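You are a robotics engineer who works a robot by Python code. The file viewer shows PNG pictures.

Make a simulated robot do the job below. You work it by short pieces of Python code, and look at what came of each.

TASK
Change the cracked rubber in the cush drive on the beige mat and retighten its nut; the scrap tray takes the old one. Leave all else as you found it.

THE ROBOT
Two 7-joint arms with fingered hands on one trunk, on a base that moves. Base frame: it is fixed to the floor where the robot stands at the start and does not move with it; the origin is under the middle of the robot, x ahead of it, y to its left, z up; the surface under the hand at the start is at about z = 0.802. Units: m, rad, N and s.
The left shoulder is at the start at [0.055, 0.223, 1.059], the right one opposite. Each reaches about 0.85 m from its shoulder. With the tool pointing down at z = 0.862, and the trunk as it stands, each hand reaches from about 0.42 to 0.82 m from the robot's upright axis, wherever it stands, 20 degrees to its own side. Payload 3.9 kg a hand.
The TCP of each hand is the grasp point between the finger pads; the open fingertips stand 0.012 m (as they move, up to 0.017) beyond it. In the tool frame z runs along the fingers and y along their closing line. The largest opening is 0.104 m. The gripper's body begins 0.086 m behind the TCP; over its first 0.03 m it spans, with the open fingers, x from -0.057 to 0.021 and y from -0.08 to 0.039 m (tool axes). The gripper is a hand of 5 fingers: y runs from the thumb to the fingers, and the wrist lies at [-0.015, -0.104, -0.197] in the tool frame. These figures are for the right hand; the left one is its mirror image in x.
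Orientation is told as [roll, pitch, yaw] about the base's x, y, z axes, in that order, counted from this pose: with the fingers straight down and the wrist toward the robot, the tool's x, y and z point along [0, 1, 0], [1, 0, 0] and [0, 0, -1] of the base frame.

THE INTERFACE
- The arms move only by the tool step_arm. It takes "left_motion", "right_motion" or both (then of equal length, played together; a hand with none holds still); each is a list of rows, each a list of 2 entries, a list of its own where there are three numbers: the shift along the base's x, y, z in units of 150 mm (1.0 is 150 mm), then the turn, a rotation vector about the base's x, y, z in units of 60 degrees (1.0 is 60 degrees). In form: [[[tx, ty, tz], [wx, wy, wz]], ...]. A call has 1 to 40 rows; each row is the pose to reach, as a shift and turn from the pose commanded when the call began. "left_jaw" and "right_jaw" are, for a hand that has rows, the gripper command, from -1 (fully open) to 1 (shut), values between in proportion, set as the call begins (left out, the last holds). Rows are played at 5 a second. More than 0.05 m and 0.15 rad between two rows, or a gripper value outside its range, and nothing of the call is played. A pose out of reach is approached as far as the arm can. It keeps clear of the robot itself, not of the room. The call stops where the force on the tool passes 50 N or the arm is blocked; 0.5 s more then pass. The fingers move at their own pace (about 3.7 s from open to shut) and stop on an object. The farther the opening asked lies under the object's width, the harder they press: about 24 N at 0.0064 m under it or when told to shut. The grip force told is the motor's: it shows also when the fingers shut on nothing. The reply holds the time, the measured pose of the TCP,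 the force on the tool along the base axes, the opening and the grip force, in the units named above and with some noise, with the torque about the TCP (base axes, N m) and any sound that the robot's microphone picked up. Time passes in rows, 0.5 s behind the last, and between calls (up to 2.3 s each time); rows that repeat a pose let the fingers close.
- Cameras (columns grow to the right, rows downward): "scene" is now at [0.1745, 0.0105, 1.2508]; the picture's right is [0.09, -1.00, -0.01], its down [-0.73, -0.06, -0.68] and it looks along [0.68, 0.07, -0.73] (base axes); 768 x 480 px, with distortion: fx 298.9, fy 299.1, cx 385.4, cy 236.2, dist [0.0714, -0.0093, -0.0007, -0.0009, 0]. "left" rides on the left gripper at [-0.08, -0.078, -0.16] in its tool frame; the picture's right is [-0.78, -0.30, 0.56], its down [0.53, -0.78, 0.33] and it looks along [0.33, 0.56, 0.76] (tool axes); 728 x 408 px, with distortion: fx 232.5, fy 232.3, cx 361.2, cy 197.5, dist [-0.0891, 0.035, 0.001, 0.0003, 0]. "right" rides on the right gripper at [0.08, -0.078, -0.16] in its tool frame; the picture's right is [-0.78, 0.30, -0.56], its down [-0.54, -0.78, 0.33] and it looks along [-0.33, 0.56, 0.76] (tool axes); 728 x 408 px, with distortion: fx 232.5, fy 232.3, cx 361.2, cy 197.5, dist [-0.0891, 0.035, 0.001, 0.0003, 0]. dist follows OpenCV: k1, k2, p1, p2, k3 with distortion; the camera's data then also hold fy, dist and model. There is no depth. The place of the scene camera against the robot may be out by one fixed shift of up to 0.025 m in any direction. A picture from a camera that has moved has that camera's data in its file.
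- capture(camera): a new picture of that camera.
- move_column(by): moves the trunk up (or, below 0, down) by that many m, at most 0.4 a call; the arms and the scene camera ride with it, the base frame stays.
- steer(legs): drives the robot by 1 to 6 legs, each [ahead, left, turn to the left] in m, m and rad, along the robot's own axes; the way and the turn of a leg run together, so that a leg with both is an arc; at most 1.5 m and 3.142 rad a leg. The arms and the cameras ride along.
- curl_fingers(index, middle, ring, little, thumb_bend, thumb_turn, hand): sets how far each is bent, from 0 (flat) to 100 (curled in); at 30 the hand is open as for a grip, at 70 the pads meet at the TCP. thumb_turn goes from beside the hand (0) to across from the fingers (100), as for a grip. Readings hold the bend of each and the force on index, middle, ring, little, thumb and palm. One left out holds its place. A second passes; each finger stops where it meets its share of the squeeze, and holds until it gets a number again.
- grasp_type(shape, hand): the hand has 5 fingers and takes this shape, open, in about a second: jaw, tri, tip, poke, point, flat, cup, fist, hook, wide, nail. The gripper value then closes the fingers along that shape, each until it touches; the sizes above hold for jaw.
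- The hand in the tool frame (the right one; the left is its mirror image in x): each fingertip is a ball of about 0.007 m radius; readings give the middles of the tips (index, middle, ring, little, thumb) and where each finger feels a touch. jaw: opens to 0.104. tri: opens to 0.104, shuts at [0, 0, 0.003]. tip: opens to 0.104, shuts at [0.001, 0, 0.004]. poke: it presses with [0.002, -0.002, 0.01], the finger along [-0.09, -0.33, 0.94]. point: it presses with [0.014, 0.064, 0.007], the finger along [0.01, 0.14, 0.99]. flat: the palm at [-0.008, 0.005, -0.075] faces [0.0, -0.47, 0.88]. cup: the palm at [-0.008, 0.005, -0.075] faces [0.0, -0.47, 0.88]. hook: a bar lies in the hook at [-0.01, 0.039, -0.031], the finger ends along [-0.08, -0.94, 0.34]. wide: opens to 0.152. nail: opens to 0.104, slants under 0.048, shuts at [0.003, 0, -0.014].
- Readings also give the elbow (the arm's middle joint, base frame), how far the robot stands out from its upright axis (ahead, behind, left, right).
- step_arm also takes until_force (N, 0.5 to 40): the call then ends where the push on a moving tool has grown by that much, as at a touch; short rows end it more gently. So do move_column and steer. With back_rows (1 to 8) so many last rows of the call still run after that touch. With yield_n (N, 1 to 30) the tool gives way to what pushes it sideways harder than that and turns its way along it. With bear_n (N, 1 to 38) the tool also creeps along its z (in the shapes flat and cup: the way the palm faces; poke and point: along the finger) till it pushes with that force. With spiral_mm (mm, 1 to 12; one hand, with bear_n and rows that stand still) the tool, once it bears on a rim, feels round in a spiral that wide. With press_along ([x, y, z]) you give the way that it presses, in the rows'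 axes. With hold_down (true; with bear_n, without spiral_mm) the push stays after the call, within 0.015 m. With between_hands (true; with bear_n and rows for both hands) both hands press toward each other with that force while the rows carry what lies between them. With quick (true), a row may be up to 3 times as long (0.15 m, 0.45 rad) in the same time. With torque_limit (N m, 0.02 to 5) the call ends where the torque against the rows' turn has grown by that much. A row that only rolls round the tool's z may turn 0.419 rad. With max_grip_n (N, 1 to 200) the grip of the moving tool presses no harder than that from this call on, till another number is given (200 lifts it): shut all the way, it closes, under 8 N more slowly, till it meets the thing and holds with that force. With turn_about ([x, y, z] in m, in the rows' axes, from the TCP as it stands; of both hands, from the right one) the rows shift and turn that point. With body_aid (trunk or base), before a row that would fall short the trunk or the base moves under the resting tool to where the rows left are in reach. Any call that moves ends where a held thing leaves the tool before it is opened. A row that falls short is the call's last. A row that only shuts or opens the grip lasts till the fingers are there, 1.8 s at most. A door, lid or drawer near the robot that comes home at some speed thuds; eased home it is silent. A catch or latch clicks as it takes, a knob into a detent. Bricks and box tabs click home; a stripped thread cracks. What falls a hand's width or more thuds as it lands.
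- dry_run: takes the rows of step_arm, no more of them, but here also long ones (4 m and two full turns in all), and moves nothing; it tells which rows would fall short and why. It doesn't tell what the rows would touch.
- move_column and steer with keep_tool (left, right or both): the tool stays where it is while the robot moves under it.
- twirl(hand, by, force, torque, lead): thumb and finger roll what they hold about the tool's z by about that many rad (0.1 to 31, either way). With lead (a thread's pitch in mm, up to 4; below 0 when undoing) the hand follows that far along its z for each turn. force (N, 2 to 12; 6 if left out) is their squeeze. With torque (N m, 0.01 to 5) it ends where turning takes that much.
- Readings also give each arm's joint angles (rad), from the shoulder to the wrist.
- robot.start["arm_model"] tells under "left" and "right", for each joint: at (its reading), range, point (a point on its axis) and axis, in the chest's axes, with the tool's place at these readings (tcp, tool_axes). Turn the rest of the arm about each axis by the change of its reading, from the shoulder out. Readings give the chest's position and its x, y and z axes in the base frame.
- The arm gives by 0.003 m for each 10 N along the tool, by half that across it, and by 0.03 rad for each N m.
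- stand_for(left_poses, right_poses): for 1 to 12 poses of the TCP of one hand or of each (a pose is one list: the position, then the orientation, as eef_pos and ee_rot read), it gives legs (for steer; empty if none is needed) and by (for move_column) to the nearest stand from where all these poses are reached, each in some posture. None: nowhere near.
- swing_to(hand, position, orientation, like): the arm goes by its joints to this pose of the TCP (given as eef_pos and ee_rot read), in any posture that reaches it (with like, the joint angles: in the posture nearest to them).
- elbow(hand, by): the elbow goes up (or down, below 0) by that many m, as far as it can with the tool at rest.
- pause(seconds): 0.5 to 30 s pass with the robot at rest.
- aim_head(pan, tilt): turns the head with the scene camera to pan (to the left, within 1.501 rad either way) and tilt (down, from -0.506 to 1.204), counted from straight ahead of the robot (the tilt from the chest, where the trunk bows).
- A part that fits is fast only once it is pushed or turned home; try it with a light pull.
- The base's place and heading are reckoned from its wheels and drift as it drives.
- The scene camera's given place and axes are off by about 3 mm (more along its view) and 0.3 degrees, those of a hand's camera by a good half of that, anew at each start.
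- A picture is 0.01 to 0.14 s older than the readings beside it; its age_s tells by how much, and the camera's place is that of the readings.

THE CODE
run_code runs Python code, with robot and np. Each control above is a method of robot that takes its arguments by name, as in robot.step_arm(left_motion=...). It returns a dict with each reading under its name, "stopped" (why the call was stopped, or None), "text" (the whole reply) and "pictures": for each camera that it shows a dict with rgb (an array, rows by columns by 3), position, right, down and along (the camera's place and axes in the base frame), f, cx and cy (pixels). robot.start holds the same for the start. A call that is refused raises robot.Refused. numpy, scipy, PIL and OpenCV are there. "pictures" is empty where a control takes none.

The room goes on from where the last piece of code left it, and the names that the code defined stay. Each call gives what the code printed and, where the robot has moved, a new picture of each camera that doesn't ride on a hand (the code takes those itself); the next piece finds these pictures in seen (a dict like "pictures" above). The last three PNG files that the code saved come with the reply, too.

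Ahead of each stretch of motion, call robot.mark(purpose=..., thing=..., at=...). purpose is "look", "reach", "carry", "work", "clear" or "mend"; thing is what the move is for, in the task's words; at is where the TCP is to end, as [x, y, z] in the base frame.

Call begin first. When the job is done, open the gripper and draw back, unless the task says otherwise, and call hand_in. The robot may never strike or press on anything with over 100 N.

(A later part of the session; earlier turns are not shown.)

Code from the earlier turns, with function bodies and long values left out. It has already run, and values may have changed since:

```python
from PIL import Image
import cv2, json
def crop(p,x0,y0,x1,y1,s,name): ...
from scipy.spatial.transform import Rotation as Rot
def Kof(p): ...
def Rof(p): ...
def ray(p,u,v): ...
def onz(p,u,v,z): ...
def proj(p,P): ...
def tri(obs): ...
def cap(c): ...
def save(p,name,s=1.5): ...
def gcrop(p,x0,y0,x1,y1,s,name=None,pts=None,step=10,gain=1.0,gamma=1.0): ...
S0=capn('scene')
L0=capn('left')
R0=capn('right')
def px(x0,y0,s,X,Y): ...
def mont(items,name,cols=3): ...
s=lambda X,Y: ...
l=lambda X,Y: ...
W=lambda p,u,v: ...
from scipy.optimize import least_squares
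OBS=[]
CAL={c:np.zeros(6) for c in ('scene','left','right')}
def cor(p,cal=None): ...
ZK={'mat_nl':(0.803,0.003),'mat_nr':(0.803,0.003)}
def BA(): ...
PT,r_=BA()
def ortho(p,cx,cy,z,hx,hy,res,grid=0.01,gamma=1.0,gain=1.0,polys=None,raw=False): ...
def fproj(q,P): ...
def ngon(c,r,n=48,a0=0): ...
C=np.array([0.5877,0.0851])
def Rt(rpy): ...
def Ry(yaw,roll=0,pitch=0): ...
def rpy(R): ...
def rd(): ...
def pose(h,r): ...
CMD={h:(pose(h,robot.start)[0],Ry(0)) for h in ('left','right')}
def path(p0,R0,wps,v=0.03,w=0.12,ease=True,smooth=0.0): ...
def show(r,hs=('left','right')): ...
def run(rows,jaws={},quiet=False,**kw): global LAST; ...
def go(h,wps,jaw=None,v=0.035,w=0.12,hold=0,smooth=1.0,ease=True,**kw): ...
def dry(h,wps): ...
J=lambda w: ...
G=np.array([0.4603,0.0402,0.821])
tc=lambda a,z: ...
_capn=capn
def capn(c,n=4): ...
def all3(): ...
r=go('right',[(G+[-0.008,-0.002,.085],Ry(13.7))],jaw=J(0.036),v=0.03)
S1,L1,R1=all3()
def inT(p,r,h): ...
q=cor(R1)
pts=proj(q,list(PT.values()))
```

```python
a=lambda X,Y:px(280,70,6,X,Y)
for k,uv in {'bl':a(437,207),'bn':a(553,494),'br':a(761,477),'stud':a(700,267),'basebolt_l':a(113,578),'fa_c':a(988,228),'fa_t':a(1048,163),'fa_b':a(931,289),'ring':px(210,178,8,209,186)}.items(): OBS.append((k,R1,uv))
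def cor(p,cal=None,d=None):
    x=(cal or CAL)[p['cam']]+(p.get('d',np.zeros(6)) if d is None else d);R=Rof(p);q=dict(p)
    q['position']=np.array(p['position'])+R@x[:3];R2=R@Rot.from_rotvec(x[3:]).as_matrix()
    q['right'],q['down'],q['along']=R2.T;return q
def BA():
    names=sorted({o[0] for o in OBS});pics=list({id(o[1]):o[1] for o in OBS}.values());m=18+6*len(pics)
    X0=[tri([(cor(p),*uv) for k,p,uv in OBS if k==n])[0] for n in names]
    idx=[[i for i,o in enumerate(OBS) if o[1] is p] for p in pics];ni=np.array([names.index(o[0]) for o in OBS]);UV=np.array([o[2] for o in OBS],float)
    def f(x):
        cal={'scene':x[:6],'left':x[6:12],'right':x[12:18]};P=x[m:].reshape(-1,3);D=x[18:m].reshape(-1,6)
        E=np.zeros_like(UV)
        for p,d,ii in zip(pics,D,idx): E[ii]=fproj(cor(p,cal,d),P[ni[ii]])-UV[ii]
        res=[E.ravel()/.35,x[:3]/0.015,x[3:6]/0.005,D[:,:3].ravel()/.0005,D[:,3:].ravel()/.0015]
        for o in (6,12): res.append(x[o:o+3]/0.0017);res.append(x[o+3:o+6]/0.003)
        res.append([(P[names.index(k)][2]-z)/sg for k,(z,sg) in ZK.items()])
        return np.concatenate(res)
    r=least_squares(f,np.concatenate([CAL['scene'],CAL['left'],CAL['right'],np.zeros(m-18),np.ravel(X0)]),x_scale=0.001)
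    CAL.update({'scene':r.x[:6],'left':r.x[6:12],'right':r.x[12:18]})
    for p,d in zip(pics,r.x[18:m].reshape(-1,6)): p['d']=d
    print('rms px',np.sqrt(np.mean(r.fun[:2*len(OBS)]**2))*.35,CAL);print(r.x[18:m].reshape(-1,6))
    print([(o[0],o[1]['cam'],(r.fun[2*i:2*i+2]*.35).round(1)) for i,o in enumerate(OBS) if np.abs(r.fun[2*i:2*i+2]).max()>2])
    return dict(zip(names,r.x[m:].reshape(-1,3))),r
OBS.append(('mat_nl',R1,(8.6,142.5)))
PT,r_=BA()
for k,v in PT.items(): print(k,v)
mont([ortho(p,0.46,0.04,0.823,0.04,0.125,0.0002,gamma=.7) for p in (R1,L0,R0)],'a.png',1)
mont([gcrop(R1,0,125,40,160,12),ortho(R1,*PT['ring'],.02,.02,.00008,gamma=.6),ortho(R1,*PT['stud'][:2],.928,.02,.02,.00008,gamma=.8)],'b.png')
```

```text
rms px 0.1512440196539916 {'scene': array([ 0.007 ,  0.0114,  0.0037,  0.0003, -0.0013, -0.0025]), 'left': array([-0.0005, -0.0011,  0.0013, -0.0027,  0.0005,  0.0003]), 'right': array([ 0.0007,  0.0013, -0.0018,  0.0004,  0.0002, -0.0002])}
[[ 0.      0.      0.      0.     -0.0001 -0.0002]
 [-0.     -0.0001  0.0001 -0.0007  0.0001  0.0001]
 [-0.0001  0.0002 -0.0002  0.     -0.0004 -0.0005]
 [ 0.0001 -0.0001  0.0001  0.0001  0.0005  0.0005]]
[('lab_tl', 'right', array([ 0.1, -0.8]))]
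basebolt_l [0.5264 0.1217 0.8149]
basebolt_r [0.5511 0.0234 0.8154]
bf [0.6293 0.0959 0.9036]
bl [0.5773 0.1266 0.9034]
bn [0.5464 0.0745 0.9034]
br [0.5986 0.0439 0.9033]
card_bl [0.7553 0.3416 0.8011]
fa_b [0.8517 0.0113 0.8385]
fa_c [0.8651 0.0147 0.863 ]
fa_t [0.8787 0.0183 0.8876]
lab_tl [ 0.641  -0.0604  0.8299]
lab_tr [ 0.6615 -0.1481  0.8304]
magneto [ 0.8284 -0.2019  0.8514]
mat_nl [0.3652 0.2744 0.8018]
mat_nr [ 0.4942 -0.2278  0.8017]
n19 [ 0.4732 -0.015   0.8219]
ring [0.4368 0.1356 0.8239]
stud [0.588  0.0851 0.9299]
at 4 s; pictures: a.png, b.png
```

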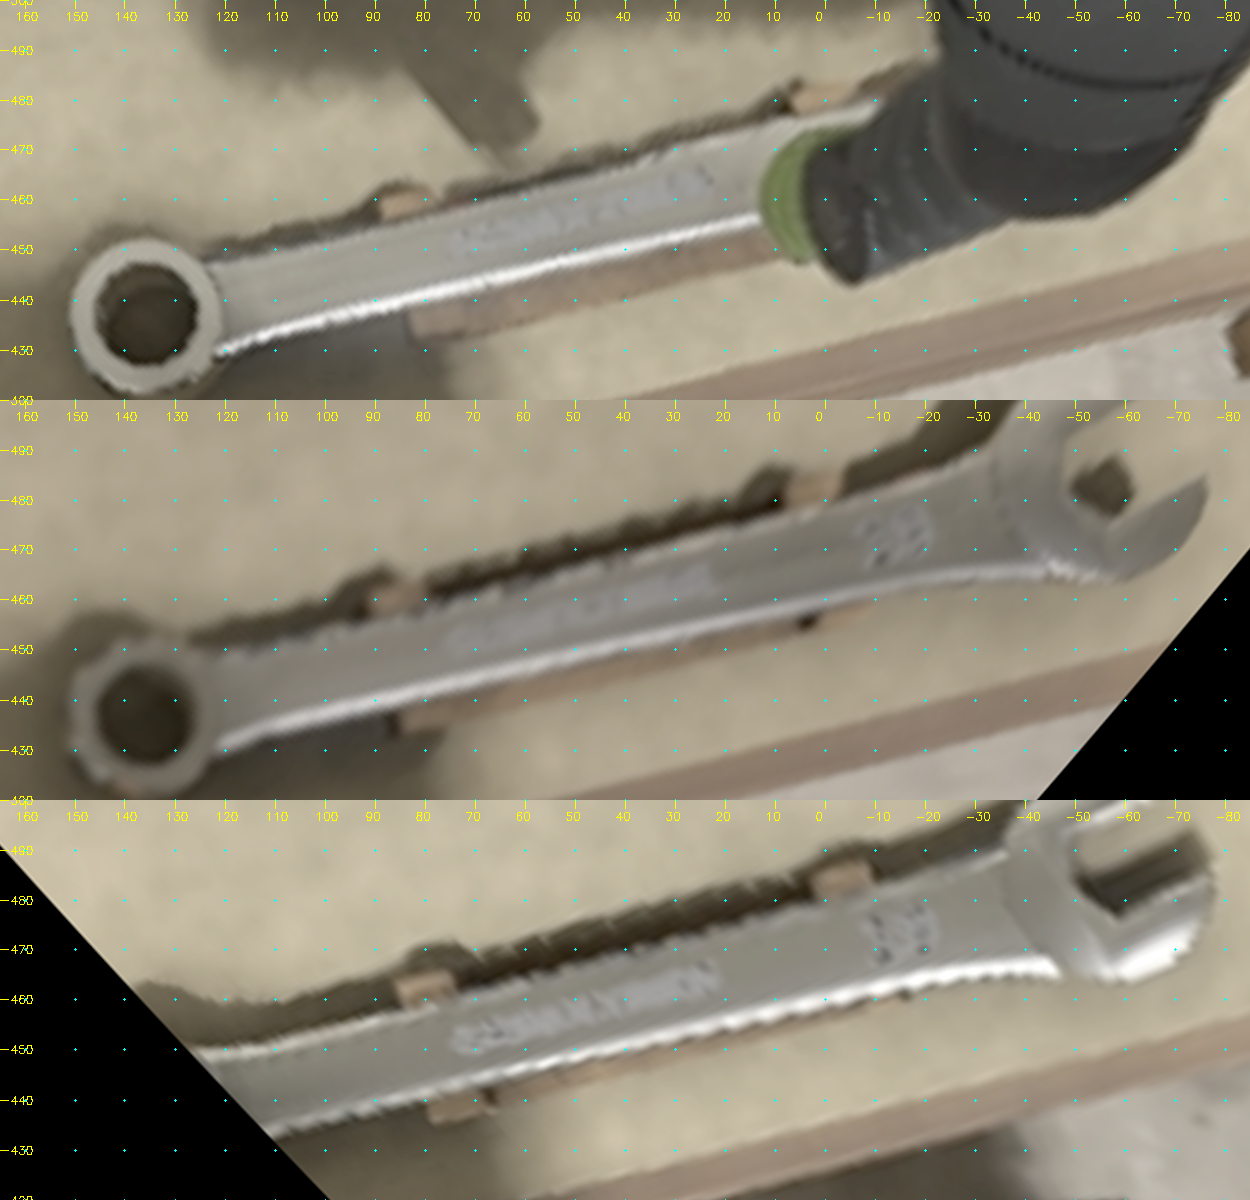

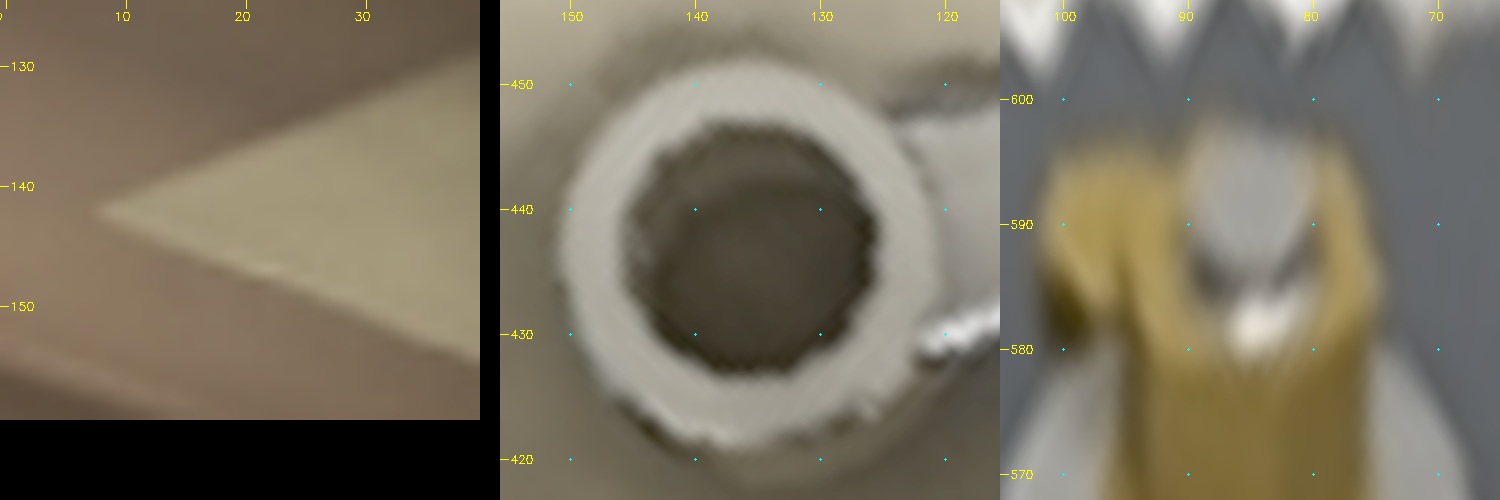

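```python
a0,Ra=pose('right',r)
for uv,xt in (((566,122),.008),((568,104),-.01),((570,133),.008)):
    o,d=ray(cor(L1),*uv);o=Ra.T@(o-a0);d=Ra.T@d;print(o+d*(xt-o[0])/d[0],d)
C=np.array([0.5879,0.0852])
print([np.linalg.norm(onz(cor(S0),*px(315,160,10,X,Y),.8985)[:2]-C) for X,Y in ((62,378),(932,372),(515,655))])
```

```text
[ 0.008   0.0497 -0.0161] [-0.4842  0.2832  0.8279]
[-0.01    0.0625 -0.0176] [-0.5197  0.3103  0.796 ]
[0.008  0.0431 0.0001] [-0.4679  0.2545  0.8463]
[np.float64(0.07768234032163515), np.float64(0.07819755735680575), np.float64(0.08067066655405875)]
at 4 s; pictures: none, as the robot has not moved
```

```python
G=np.array([0.4368+.098*np.sin(np.radians(13.4)),0.1356-.098*np.cos(np.radians(13.4)),0.8205])
r=go('right',[(G+[-.011,-.003,.06],Ry(13.5)),(G+[-.008,-.002,.032],None),(G+[0,0,.014],None),(G+[0,0,.003],None)],v=0.012,until_force=5,hold=1)
print(G,CMD['right'][0])
S1,L1,R2=all3();gcrop(L1,480,60,728,260,4,'a.png');gcrop(R2,150,100,480,330,4,'b.png',gamma=.7)
```

```text
t 8.0 stopped: None
right joints allow a turn about the tool's z of: [5.411, -0.873]
right pos [0.4579, 0.0417, 0.8247] rot [-0.1  0.1 13.5] F [0.1, -0.6, -0.4] M [-0.02, 0.02, 0.02] w 0.0353 gf 0.1 ff [0.0, 0.0, 0.1, 0.0, 0.0, 0.0]
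   right joints allow a turn about the tool's z of [5.411, -0.873]
[0.4595 0.0403 0.8205] [0.4595 0.0403 0.8235]
at 8 s; pictures: scene, a.png, b.png
```

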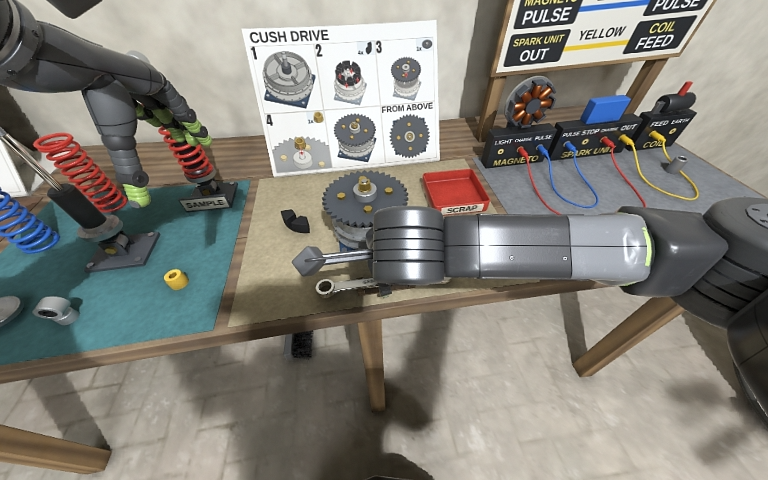

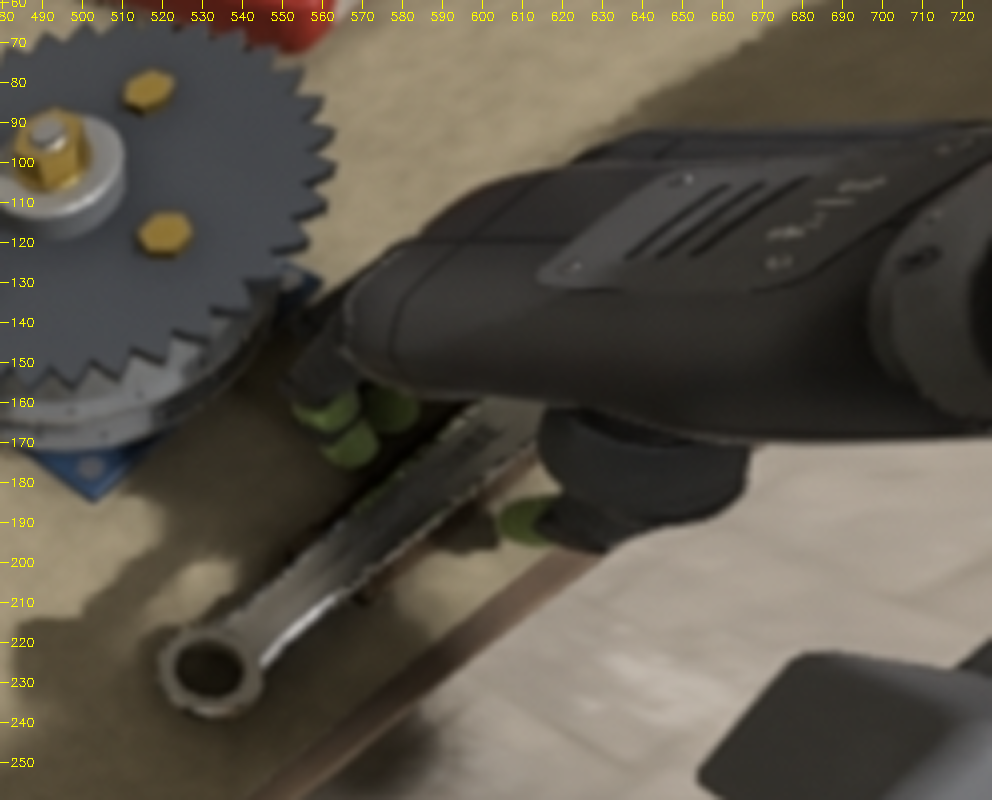

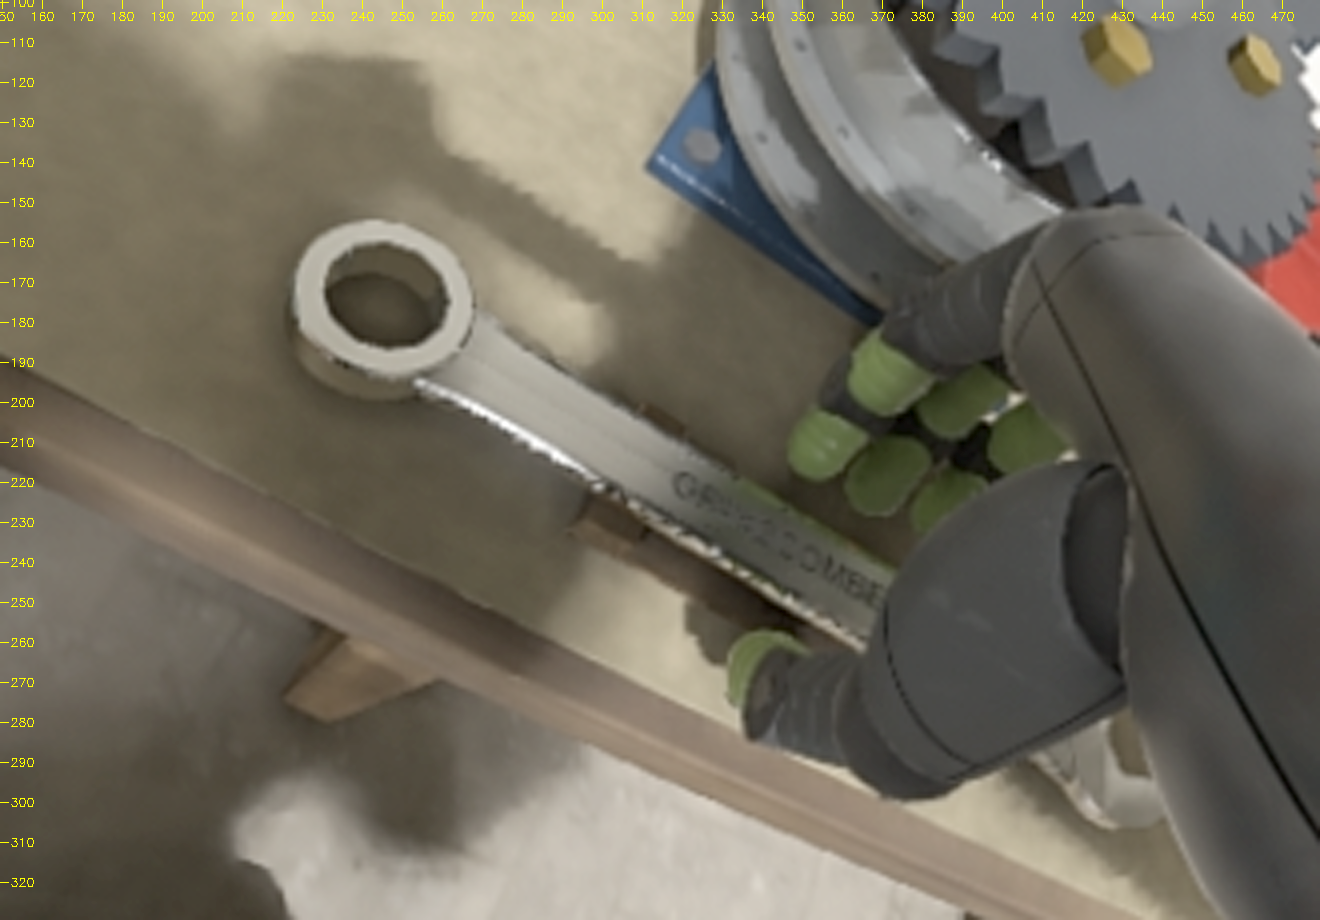

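```python
a=lambda X,Y:px(150,100,4,X,Y)
for k,uv in {'ring':a(386,294),'basebolt_l':a(702,146)}.items(): OBS.append((k,R2,uv))
a0,Ra=pose('right',r);tips=a0+np.array(r['right_fingertips'])@Ra.T
print(inT(R2,r,'right')[0],tips)
print(proj(cor(R2),[PT['ring'],PT['basebolt_l']]),a(386,294),a(702,146))
mont([gcrop(L1,540,140,640,220,6,pts=proj(cor(L1),tips),gamma=.6),gcrop(R2,310,190,410,290,6,pts=proj(cor(R2),tips),gamma=.7)],'a.png',2)
gcrop(R2,380,20,520,140,7,'b.png',pts=proj(cor(R2),list(PT.values())))
Image.fromarray(ortho(R2,*PT['ring'],.02,.03,.00005,gamma=.8)).save('c.png')
```

```text
[ 0.0788 -0.0771 -0.1594] [[0.4814 0.0535 0.8204]
 [0.4845 0.0376 0.8203]
 [0.4896 0.0209 0.8242]
 [0.4939 0.0078 0.8363]
 [0.433  0.0356 0.8216]]
[[248.3934 171.9496]
 [327.2392 134.6732]] (246.0, 173.0) (325.0, 136.0)
at 8 s; pictures: a.png, b.png, c.png
```

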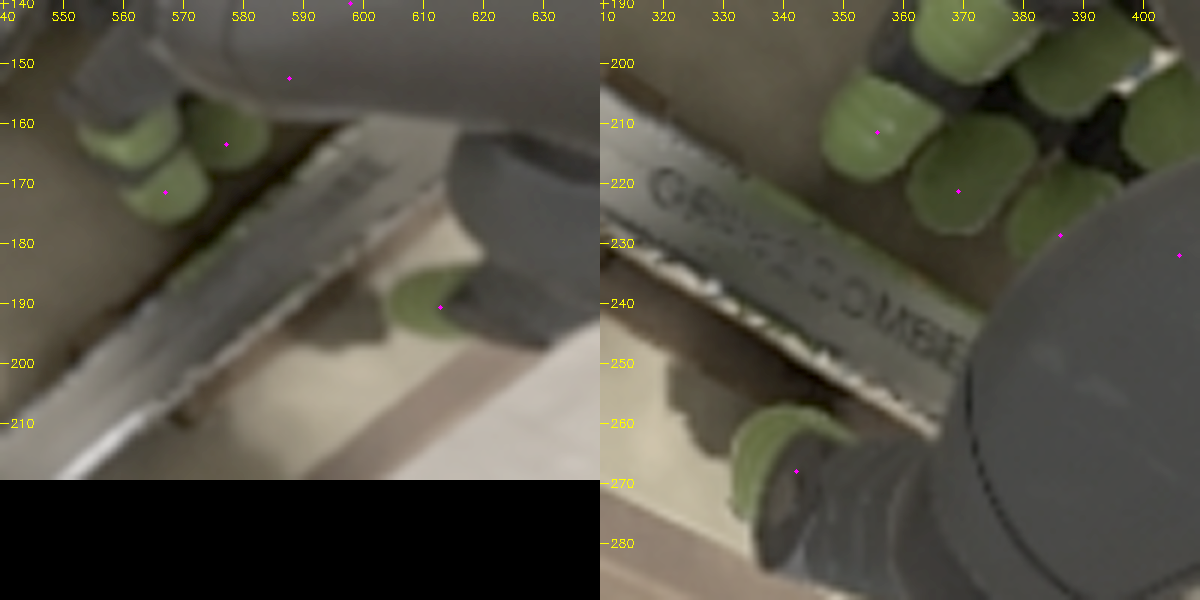

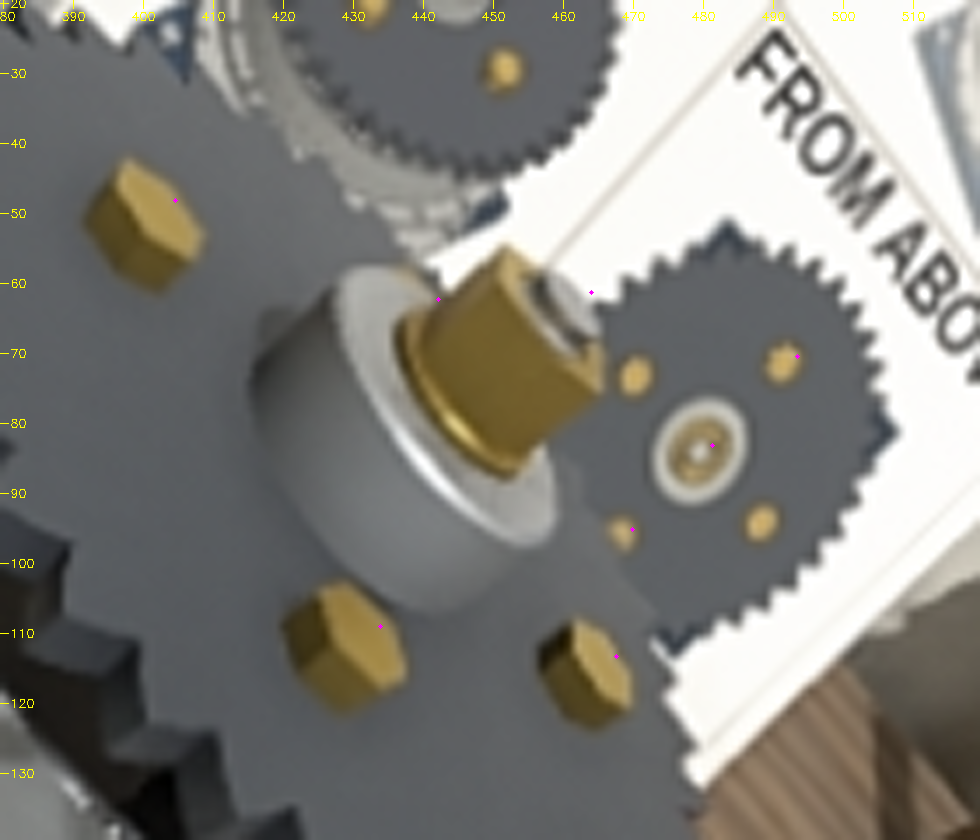

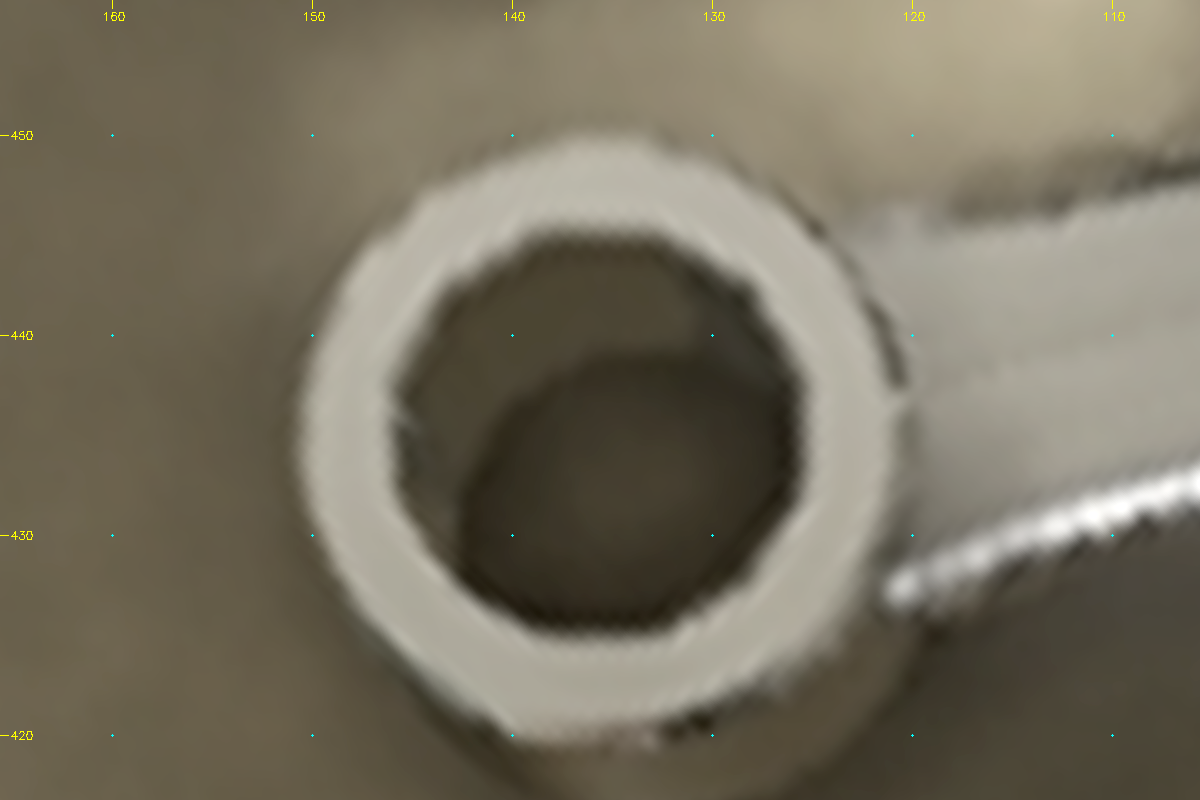

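```python
a=lambda X,Y:px(380,20,7,X,Y)
for k,uv in {'bl':a(160,209),'bn':a(364,635),'br':a(605,663),'stud':a(571,304),'fa_c':a(700,452),'fa_t':a(784,362),'fa_b':a(621,534)}.items(): OBS.append((k,R2,uv))
PT,r_=BA()
for k,v in PT.items(): print(k,v)
print(r['robot x, y, heading'],r['chest position'])
print(proj(cor(R2),tips),proj(cor(L1),tips))
print(tri([(cor(R2),354.2,211.5),(cor(L1),567,171.3)]),tri([(cor(R2),368,221.2),(cor(L1),577.2,163)]),tips[:2])
```

```text
rms px 0.15306164326926336 {'scene': array([ 0.0072,  0.0113,  0.0028, -0.0009, -0.0014, -0.0025]), 'left': array([-0.0007, -0.001 ,  0.0011, -0.0036,  0.0004,  0.0003]), 'right': array([ 0.0011,  0.0012, -0.0019,  0.    ,  0.0005, -0.0004])}
[[ 0.      0.      0.     -0.0001 -0.0001 -0.0002]
 [-0.0001 -0.0001  0.0001 -0.0009  0.0001  0.0001]
 [-0.      0.0002 -0.0002 -0.0001 -0.0003 -0.0005]
 [-0.0004  0.0001  0.0001 -0.0005 -0.001   0.0001]
 [ 0.0005 -0.0002 -0.      0.0006  0.0014  0.0003]]
[('lab_tl', 'right', array([ 0.1, -0.9]))]
basebolt_l [0.5269 0.1219 0.8129]
basebolt_r [0.5516 0.0232 0.814 ]
bf [0.6301 0.096  0.9024]
bl [0.5778 0.1268 0.9024]
bn [0.5468 0.0744 0.9024]
br [0.599  0.0438 0.9026]
card_bl [0.7569 0.343  0.7988]
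fa_b [0.8535 0.0111 0.8367]
fa_c [0.8673 0.0145 0.8609]
fa_t [0.8809 0.0181 0.8858]
lab_tl [ 0.6418 -0.0609  0.8284]
lab_tr [ 0.6624 -0.149   0.8288]
magneto [ 0.8303 -0.2031  0.8496]
mat_nl [0.3647 0.2749 0.801 ]
mat_nr [ 0.4942 -0.2288  0.8006]
n19 [ 0.4733 -0.0154  0.8206]
ring [0.4366 0.1358 0.823 ]
stud [0.5887 0.0851 0.9287]
[0.0013, 0.001, 0.005] [0.017, 0.0022, 1.0665]
[[354.341  212.1623]
 [367.8486 221.9436]
 [384.8621 229.2225]
 [404.6052 232.4916]
 [340.7345 268.6615]] [[567.1874 171.3102]
 [577.3099 163.318 ]
 [587.7661 152.4087]
 [598.0439 139.842 ]
 [612.9678 190.4672]]
(array([0.4812, 0.0541, 0.8213]), [0.0001, 0.0001]) (array([0.4846, 0.0379, 0.8211]), [0.0002, 0.0002]) [[0.4814 0.0535 0.8204]
 [0.4845 0.0376 0.8203]]
at 8 s; pictures: none, as the robot has not moved
```

```python
r=go('right',[(CMD['right'][0]+[.0012,-.001,-.0047],None)],v=0.004,jaw=J(0.028))
r=go('right',[(CMD['right'][0],None)],jaw=1,hold=3)
print(r['right_fingertips'],r['right_bend'])
GS=(CMD['right'][0].copy(),CMD['right'][1].copy());rGS=r
S1,L1,R3=all3();gcrop(L1,480,60,728,260,4,'a.png',gamma=.7);gcrop(R3,150,100,480,330,4,'b.png',gamma=.7)
```

```text
t 8.9 stopped: None
right joints allow a turn about the tool's z of: [5.411, -0.873]
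right pos [0.4579, 0.0386, 0.8202] rot [-0.1  0.1 13.5] F [-0.3, 0.1, -0.3] M [-0.01, -0.01, 0.0] w 0.0281 gf 0.0 ff [0.9, 0.1, 0.0, 0.0, 0.5, 0.0]
   right_touch [[0.0066, 0.012, 0.0034], None, None, None, [0.0015, -0.0079, 0.0008]]
   right joints allow a turn about the tool's z of [5.411, -0.873]
t 10.5 stopped: None
right joints allow a turn about the tool's z of: [5.411, -0.873]
right pos [0.4578, 0.0386, 0.82] rot [-0.1  0.1 13.5] F [-0.3, 0.5, 0.7] M [-0.01, -0.01, 0.0] w 0.0174 gf 24.3 ff [11.1, 7.4, 1.4, 0.0, 19.8, 0.0]
   right_mean force [0.25, -0.07, -0.09]
   right_touch [[0.007, 0.0119, 0.003], [-0.0104, 0.0078, 0.0032], [-0.0263, 0.008, 0.0023], None, [0.0013, -0.0089, 0.0026]]
   right joints allow a turn about the tool's z of [5.411, -0.873]
[[0.0057, 0.0157, 0.0029], [-0.0089, 0.0138, 0.0038], [-0.0264, 0.013, -0.0015], [-0.0428, 0.0129, -0.0113], [0.0025, -0.0136, 0.0015]] [64.0, 65.0, 67.0, 67.0, 63.0, 100.0]
at 11 s; pictures: scene, a.png, b.png
```

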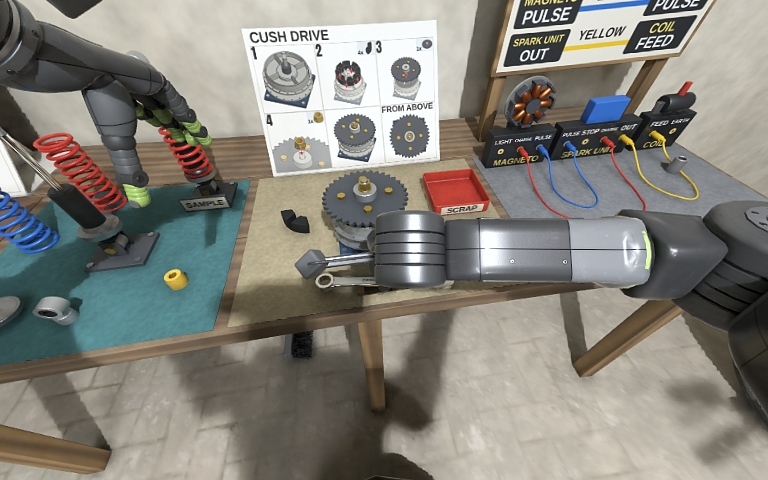

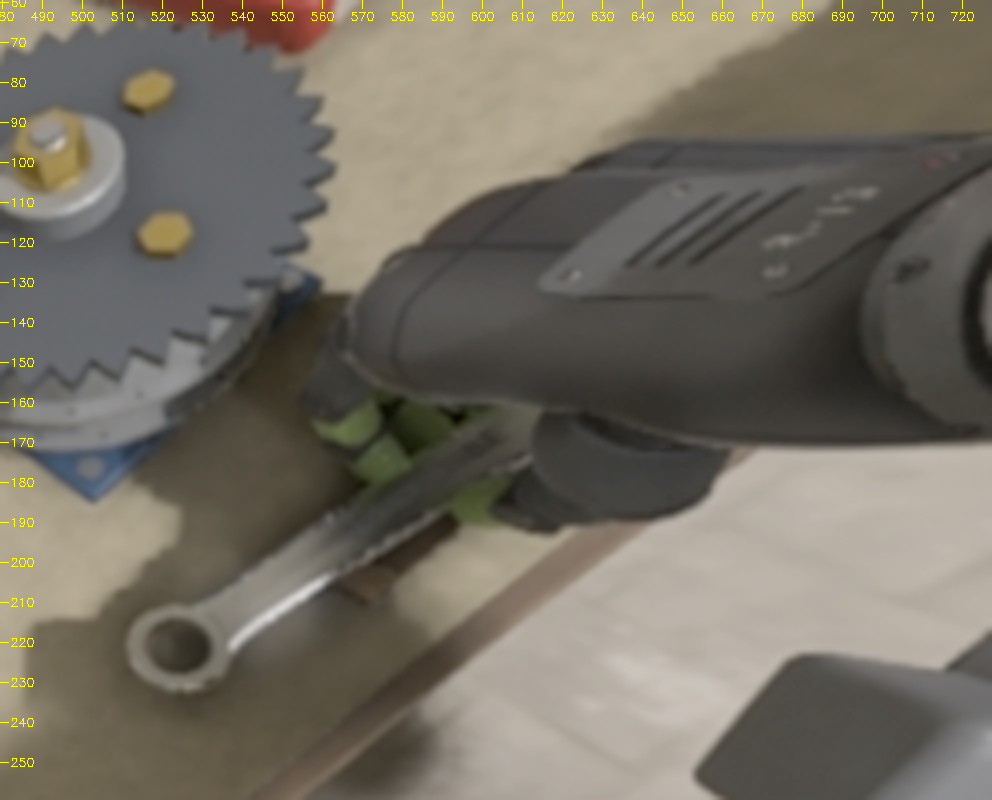

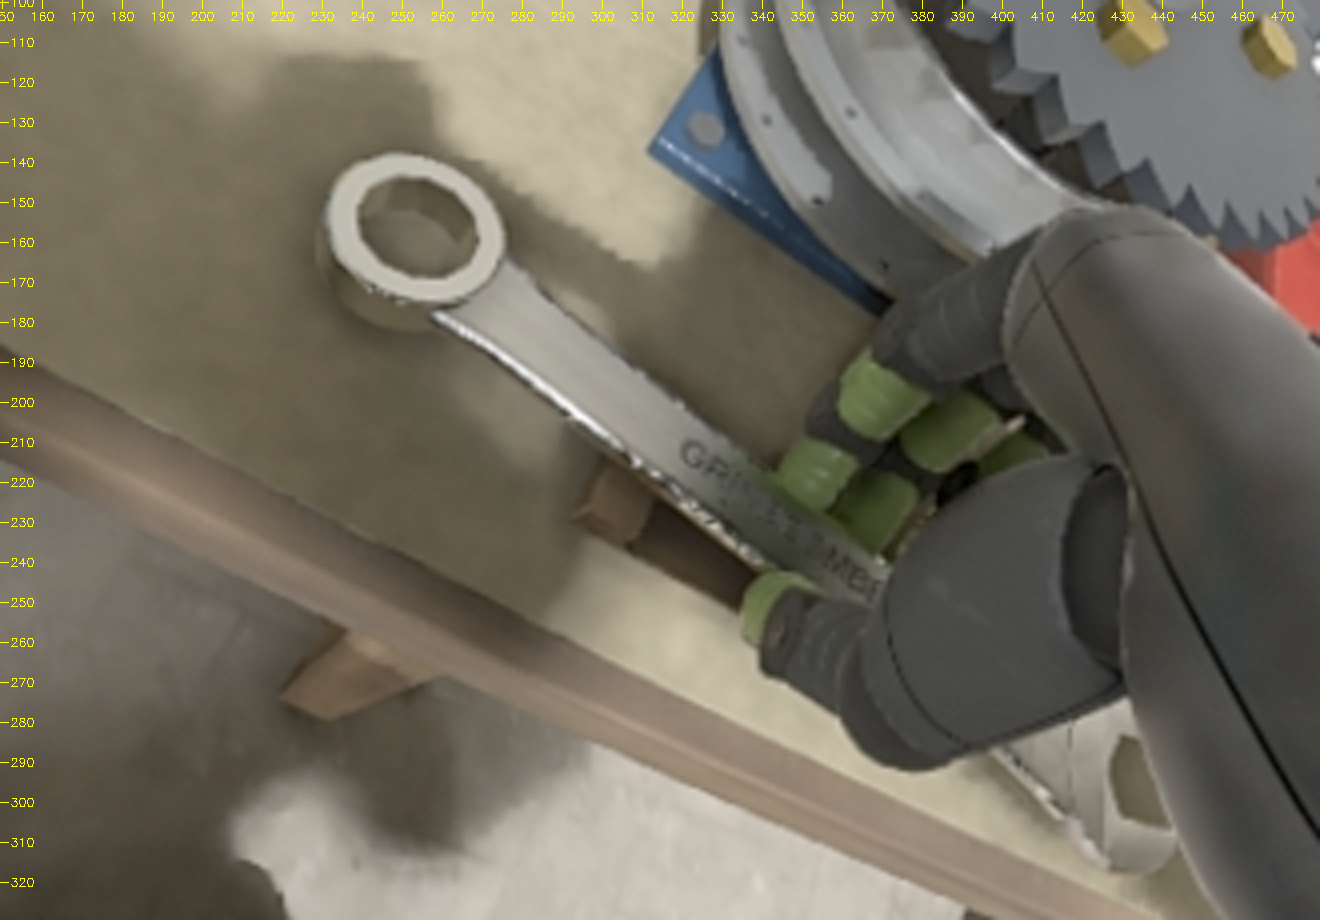

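```python
C=np.array([0.5885,0.0852])
rt=np.array([.098,.011,0]);T=np.array([*C,.957])-Ry(-4)@rt
robot.mark(purpose='carry',thing='spanner',at=list(map(float,T-[0,0,.034])))
p=CMD['right'][0]
r=go('right',[(p+[0,0,.012],None),(p+[-.008,-.002,.035],None),(p+[-.008,-.002,.11],None),(p+[.03,-.012,.145],Ry(9)),(T,Ry(-4))],v=[.008,.015,.025,.025,.025],hold=2)
print(r['right_fingertips'])
S4,L4,R4=all3();gcrop(L4,420,0,700,200,4,'a.png',gamma=.7);gcrop(R4,150,100,480,330,4,'b.png',gamma=.7)
```

```text
t 14.0 stopped: None
right joints allow a turn about the tool's z of: [1.571, -0.873]
right pos [0.5708, -0.0122, 0.9593] rot [-0.1  0.3 -4.1] F [-0.3, -0.4, -0.4] M [0.02, -0.01, 0.03] w 0.0156 gf 24.0 ff [10.4, 7.7, 1.4, 0.0, 18.9, 0.1]
   right_mean force [0.33, -0.41, -1.58]
   right_touch [[0.0057, 0.0108, 0.0026], [-0.0101, 0.009, 0.0037], [-0.0261, 0.0096, 0.004], None, [-0.0007, -0.0089, 0.0019]]
   right joints allow a turn about the tool's z of [1.571, -0.873]
[[0.0065, 0.0155, 0.0034], [-0.0109, 0.0151, 0.0048], [-0.0276, 0.0119, -0.0008], [-0.0428, 0.0129, -0.0113], [0.0011, -0.014, 0.0025]]
at 14 s; pictures: scene, a.png, b.png
```

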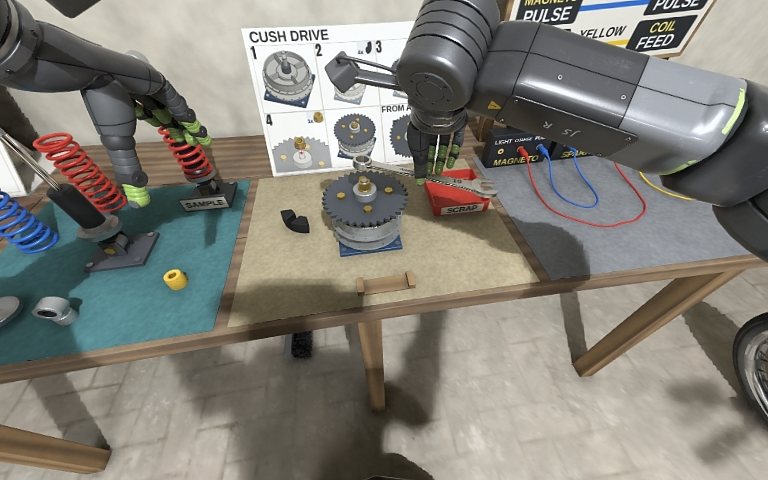

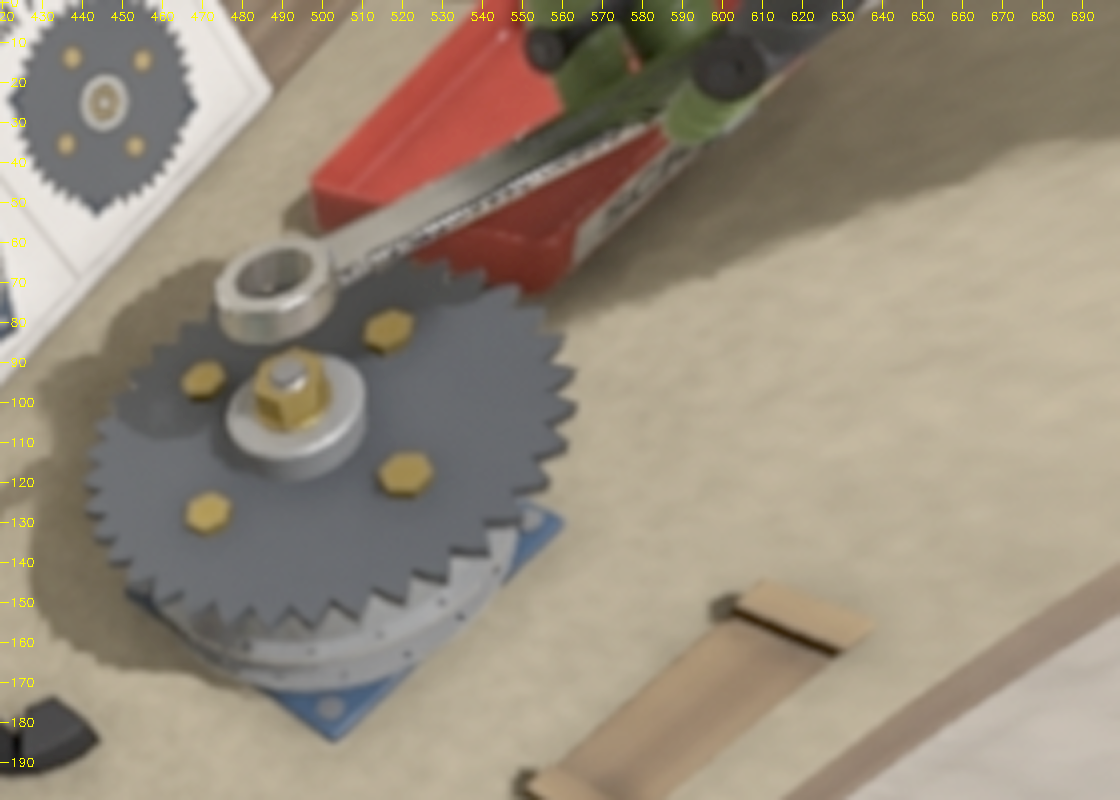

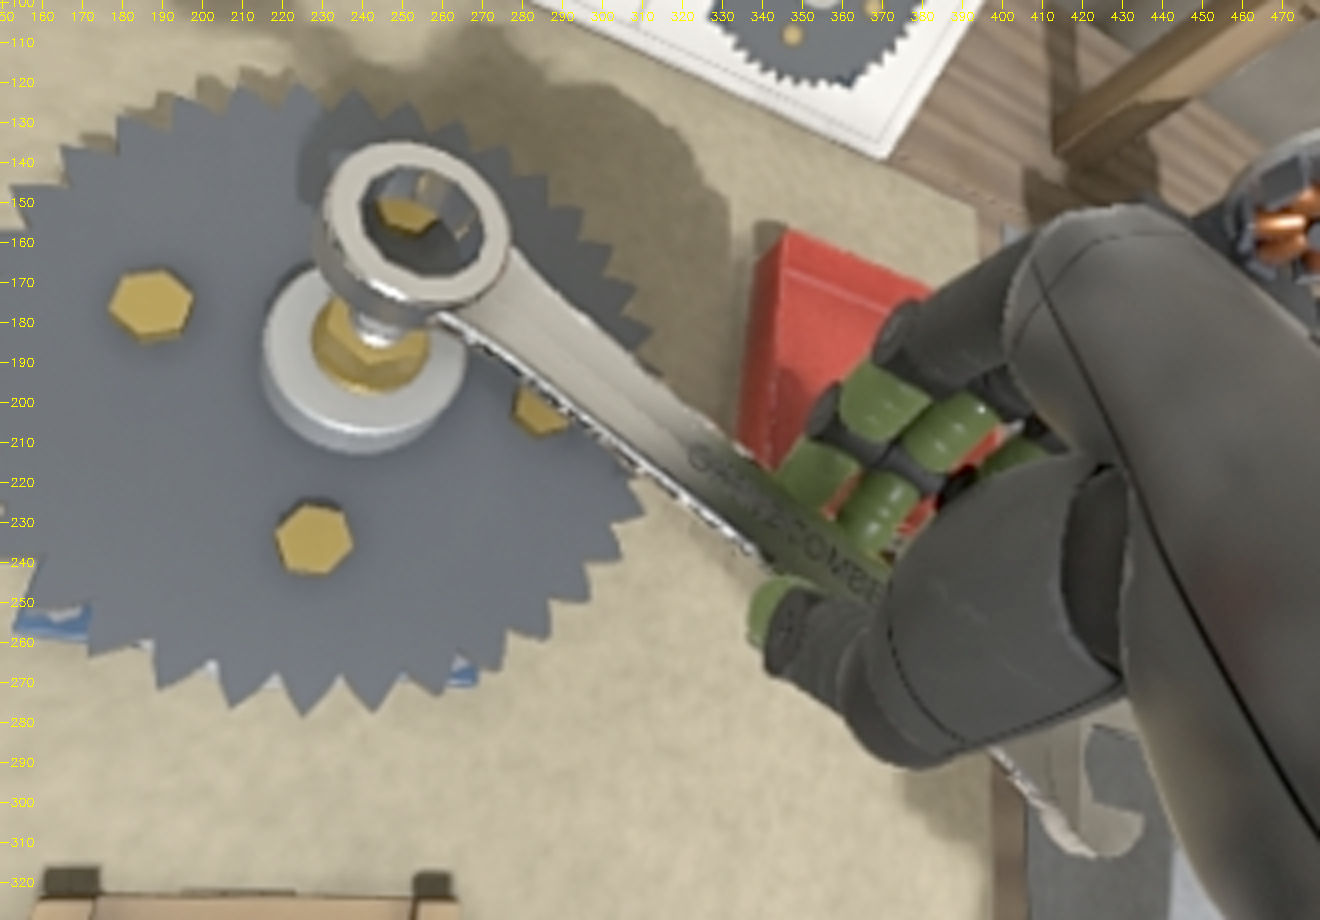

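```python
cp=np.array([PT[k] for k in ('card_bl','fa_b','fa_c','fa_t')]);cu=(cp[3]-cp[1]);cu/=np.linalg.norm(cu);cn=np.cross(cp[0]-cp[1],cu);cn/=np.linalg.norm(cn);cv_=np.cross(cu,cn)
EX,EY=np.eye(3)[:2]
LM=[(k,PT[k],EX,EY,.012) for k in ('bl','br','bn','bf')]+[(k,PT[k],EX,EY,.008) for k in ('basebolt_l','basebolt_r')]+[(k,PT[k],EX,EY,.018) for k in ('mat_nl','mat_nr')]
LM+=[('card%d'%i,PT['fa_c']+a*cv_+b*cu,cv_,cu,.04) for i,(a,b) in enumerate(((0,0),(.13,.01),(.26,0),(0,.13),(.13,.13),(.26,.14)))]
REFS=[S0,L0,R0,R1,R2]
def patch(p,X,e1,e2,h,res):
    t=np.arange(-round(h/res),round(h/res)+1)*res;A,B=np.meshgrid(t,t)
    uv=fproj(cor(p),X+A.reshape(-1,1)*e1+B.reshape(-1,1)*e2).reshape(len(t),len(t),2).astype(np.float32)
    H,W_=p['rgb'].shape[:2]
    if uv.min()<0 or uv[...,0].max()>W_-1 or uv[...,1].max()>H-1 or (X-p['position'])@p['along']<.03: return None
    return cv2.remap(p['rgb'],uv[...,0],uv[...,1],cv2.INTER_CUBIC).astype(np.float32)
def loc(p,skip=(),verbose=True):
    p['d']=np.zeros(6);ob=[]
    for k,X,e1,e2,h in LM:
        if k in skip: continue
        res=h/30;m=int(round(max(.005,h*.3)/res));B=patch(p,X,e1,e2,h+m*res,res)
        if B is None: continue
        best=None
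        for q in REFS:
            if q is p: continue
            A=patch(q,X,e1,e2,h,res)
            if A is None: continue
            c=cv2.matchTemplate(B,A,cv2.TM_CCOEFF_NORMED);_,s,_,(j,i)=cv2.minMaxLoc(c)
            if s>.85 and 0<i<2*m and 0<j<2*m and (best is None or s>best[0]):
                dj=.5*(c[i,j-1]-c[i,j+1])/(c[i,j-1]-2*c[i,j]+c[i,j+1]);di=.5*(c[i-1,j]-c[i+1,j])/(c[i-1,j]-2*c[i,j]+c[i+1,j])
                best=(s,X+e1*(j+dj-m)*res+e2*(i+di-m)*res)
        if best: ob.append((k,X,fproj(cor(p),best[1])[0]))
    if not ob: print('no landmarks');return p
    Xs=np.array([o[1] for o in ob]);U=np.array([o[2] for o in ob])
    f=lambda d:np.concatenate([(fproj(cor(p,None,d),Xs)-U).ravel()/.3,d[:3]/.0007,d[3:]/.002])
    s=least_squares(f,np.zeros(6),x_scale=.001,loss='soft_l1',f_scale=1.5);p['d']=s.x
    if verbose: print(p['cam'],s.x,{o[0]:float(np.linalg.norm(s.fun[2*i:2*i+2]*.3).round(1)) for i,o in enumerate(ob)})
    return p
for p in (S4,L4,R4): loc(p)
X,e=tri([(cor(R4),*px(150,100,4,421,220)),(cor(L4),*px(420,0,4,275,273))]);print(X,e)
mont([ortho(p,*X,.022,.022,.0001,gamma=.8,polys=[ngon(X,.015),ngon(X,.0105,12,-10)]) for p in (S4,L4,R4)],'a.png')
mont([gcrop(S4,440,165,510,210,10),gcrop(R4,390,270,445,320,9)],'b.png',2)
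mont([ortho(p,.488,-.058,.8215,.03,.03,.00015) for p in (S0,L0,R0)],'c.png')
```

```text
scene [-0.     -0.0001  0.0001  0.     -0.     -0.0006] {'bl': 0.1, 'br': 0.1, 'bn': 0.1, 'bf': 0.1, 'basebolt_l': 0.2, 'basebolt_r': 0.1, 'mat_nl': 0.0, 'mat_nr': 0.2, 'card1': 0.0, 'card2': 0.1, 'card5': 0.0}
left [ 0.0001  0.0002  0.0006 -0.0006 -0.0003  0.0002] {'bl': 0.0, 'br': 0.1, 'bn': 0.2, 'bf': 0.1, 'basebolt_l': 0.1, 'basebolt_r': 0.1, 'mat_nl': 0.1, 'card1': 0.0, 'card2': 0.0, 'card5': 0.1}
right [-0.0001 -0.0002 -0.0001 -0.0003  0.001   0.0012] {'bl': 0.1, 'bn': 0.2, 'mat_nr': 0.0, 'card0': 0.2}
[0.5859 0.085  0.9734] [0.0003, 0.0003]
at 14 s; pictures: a.png, b.png, c.png
```

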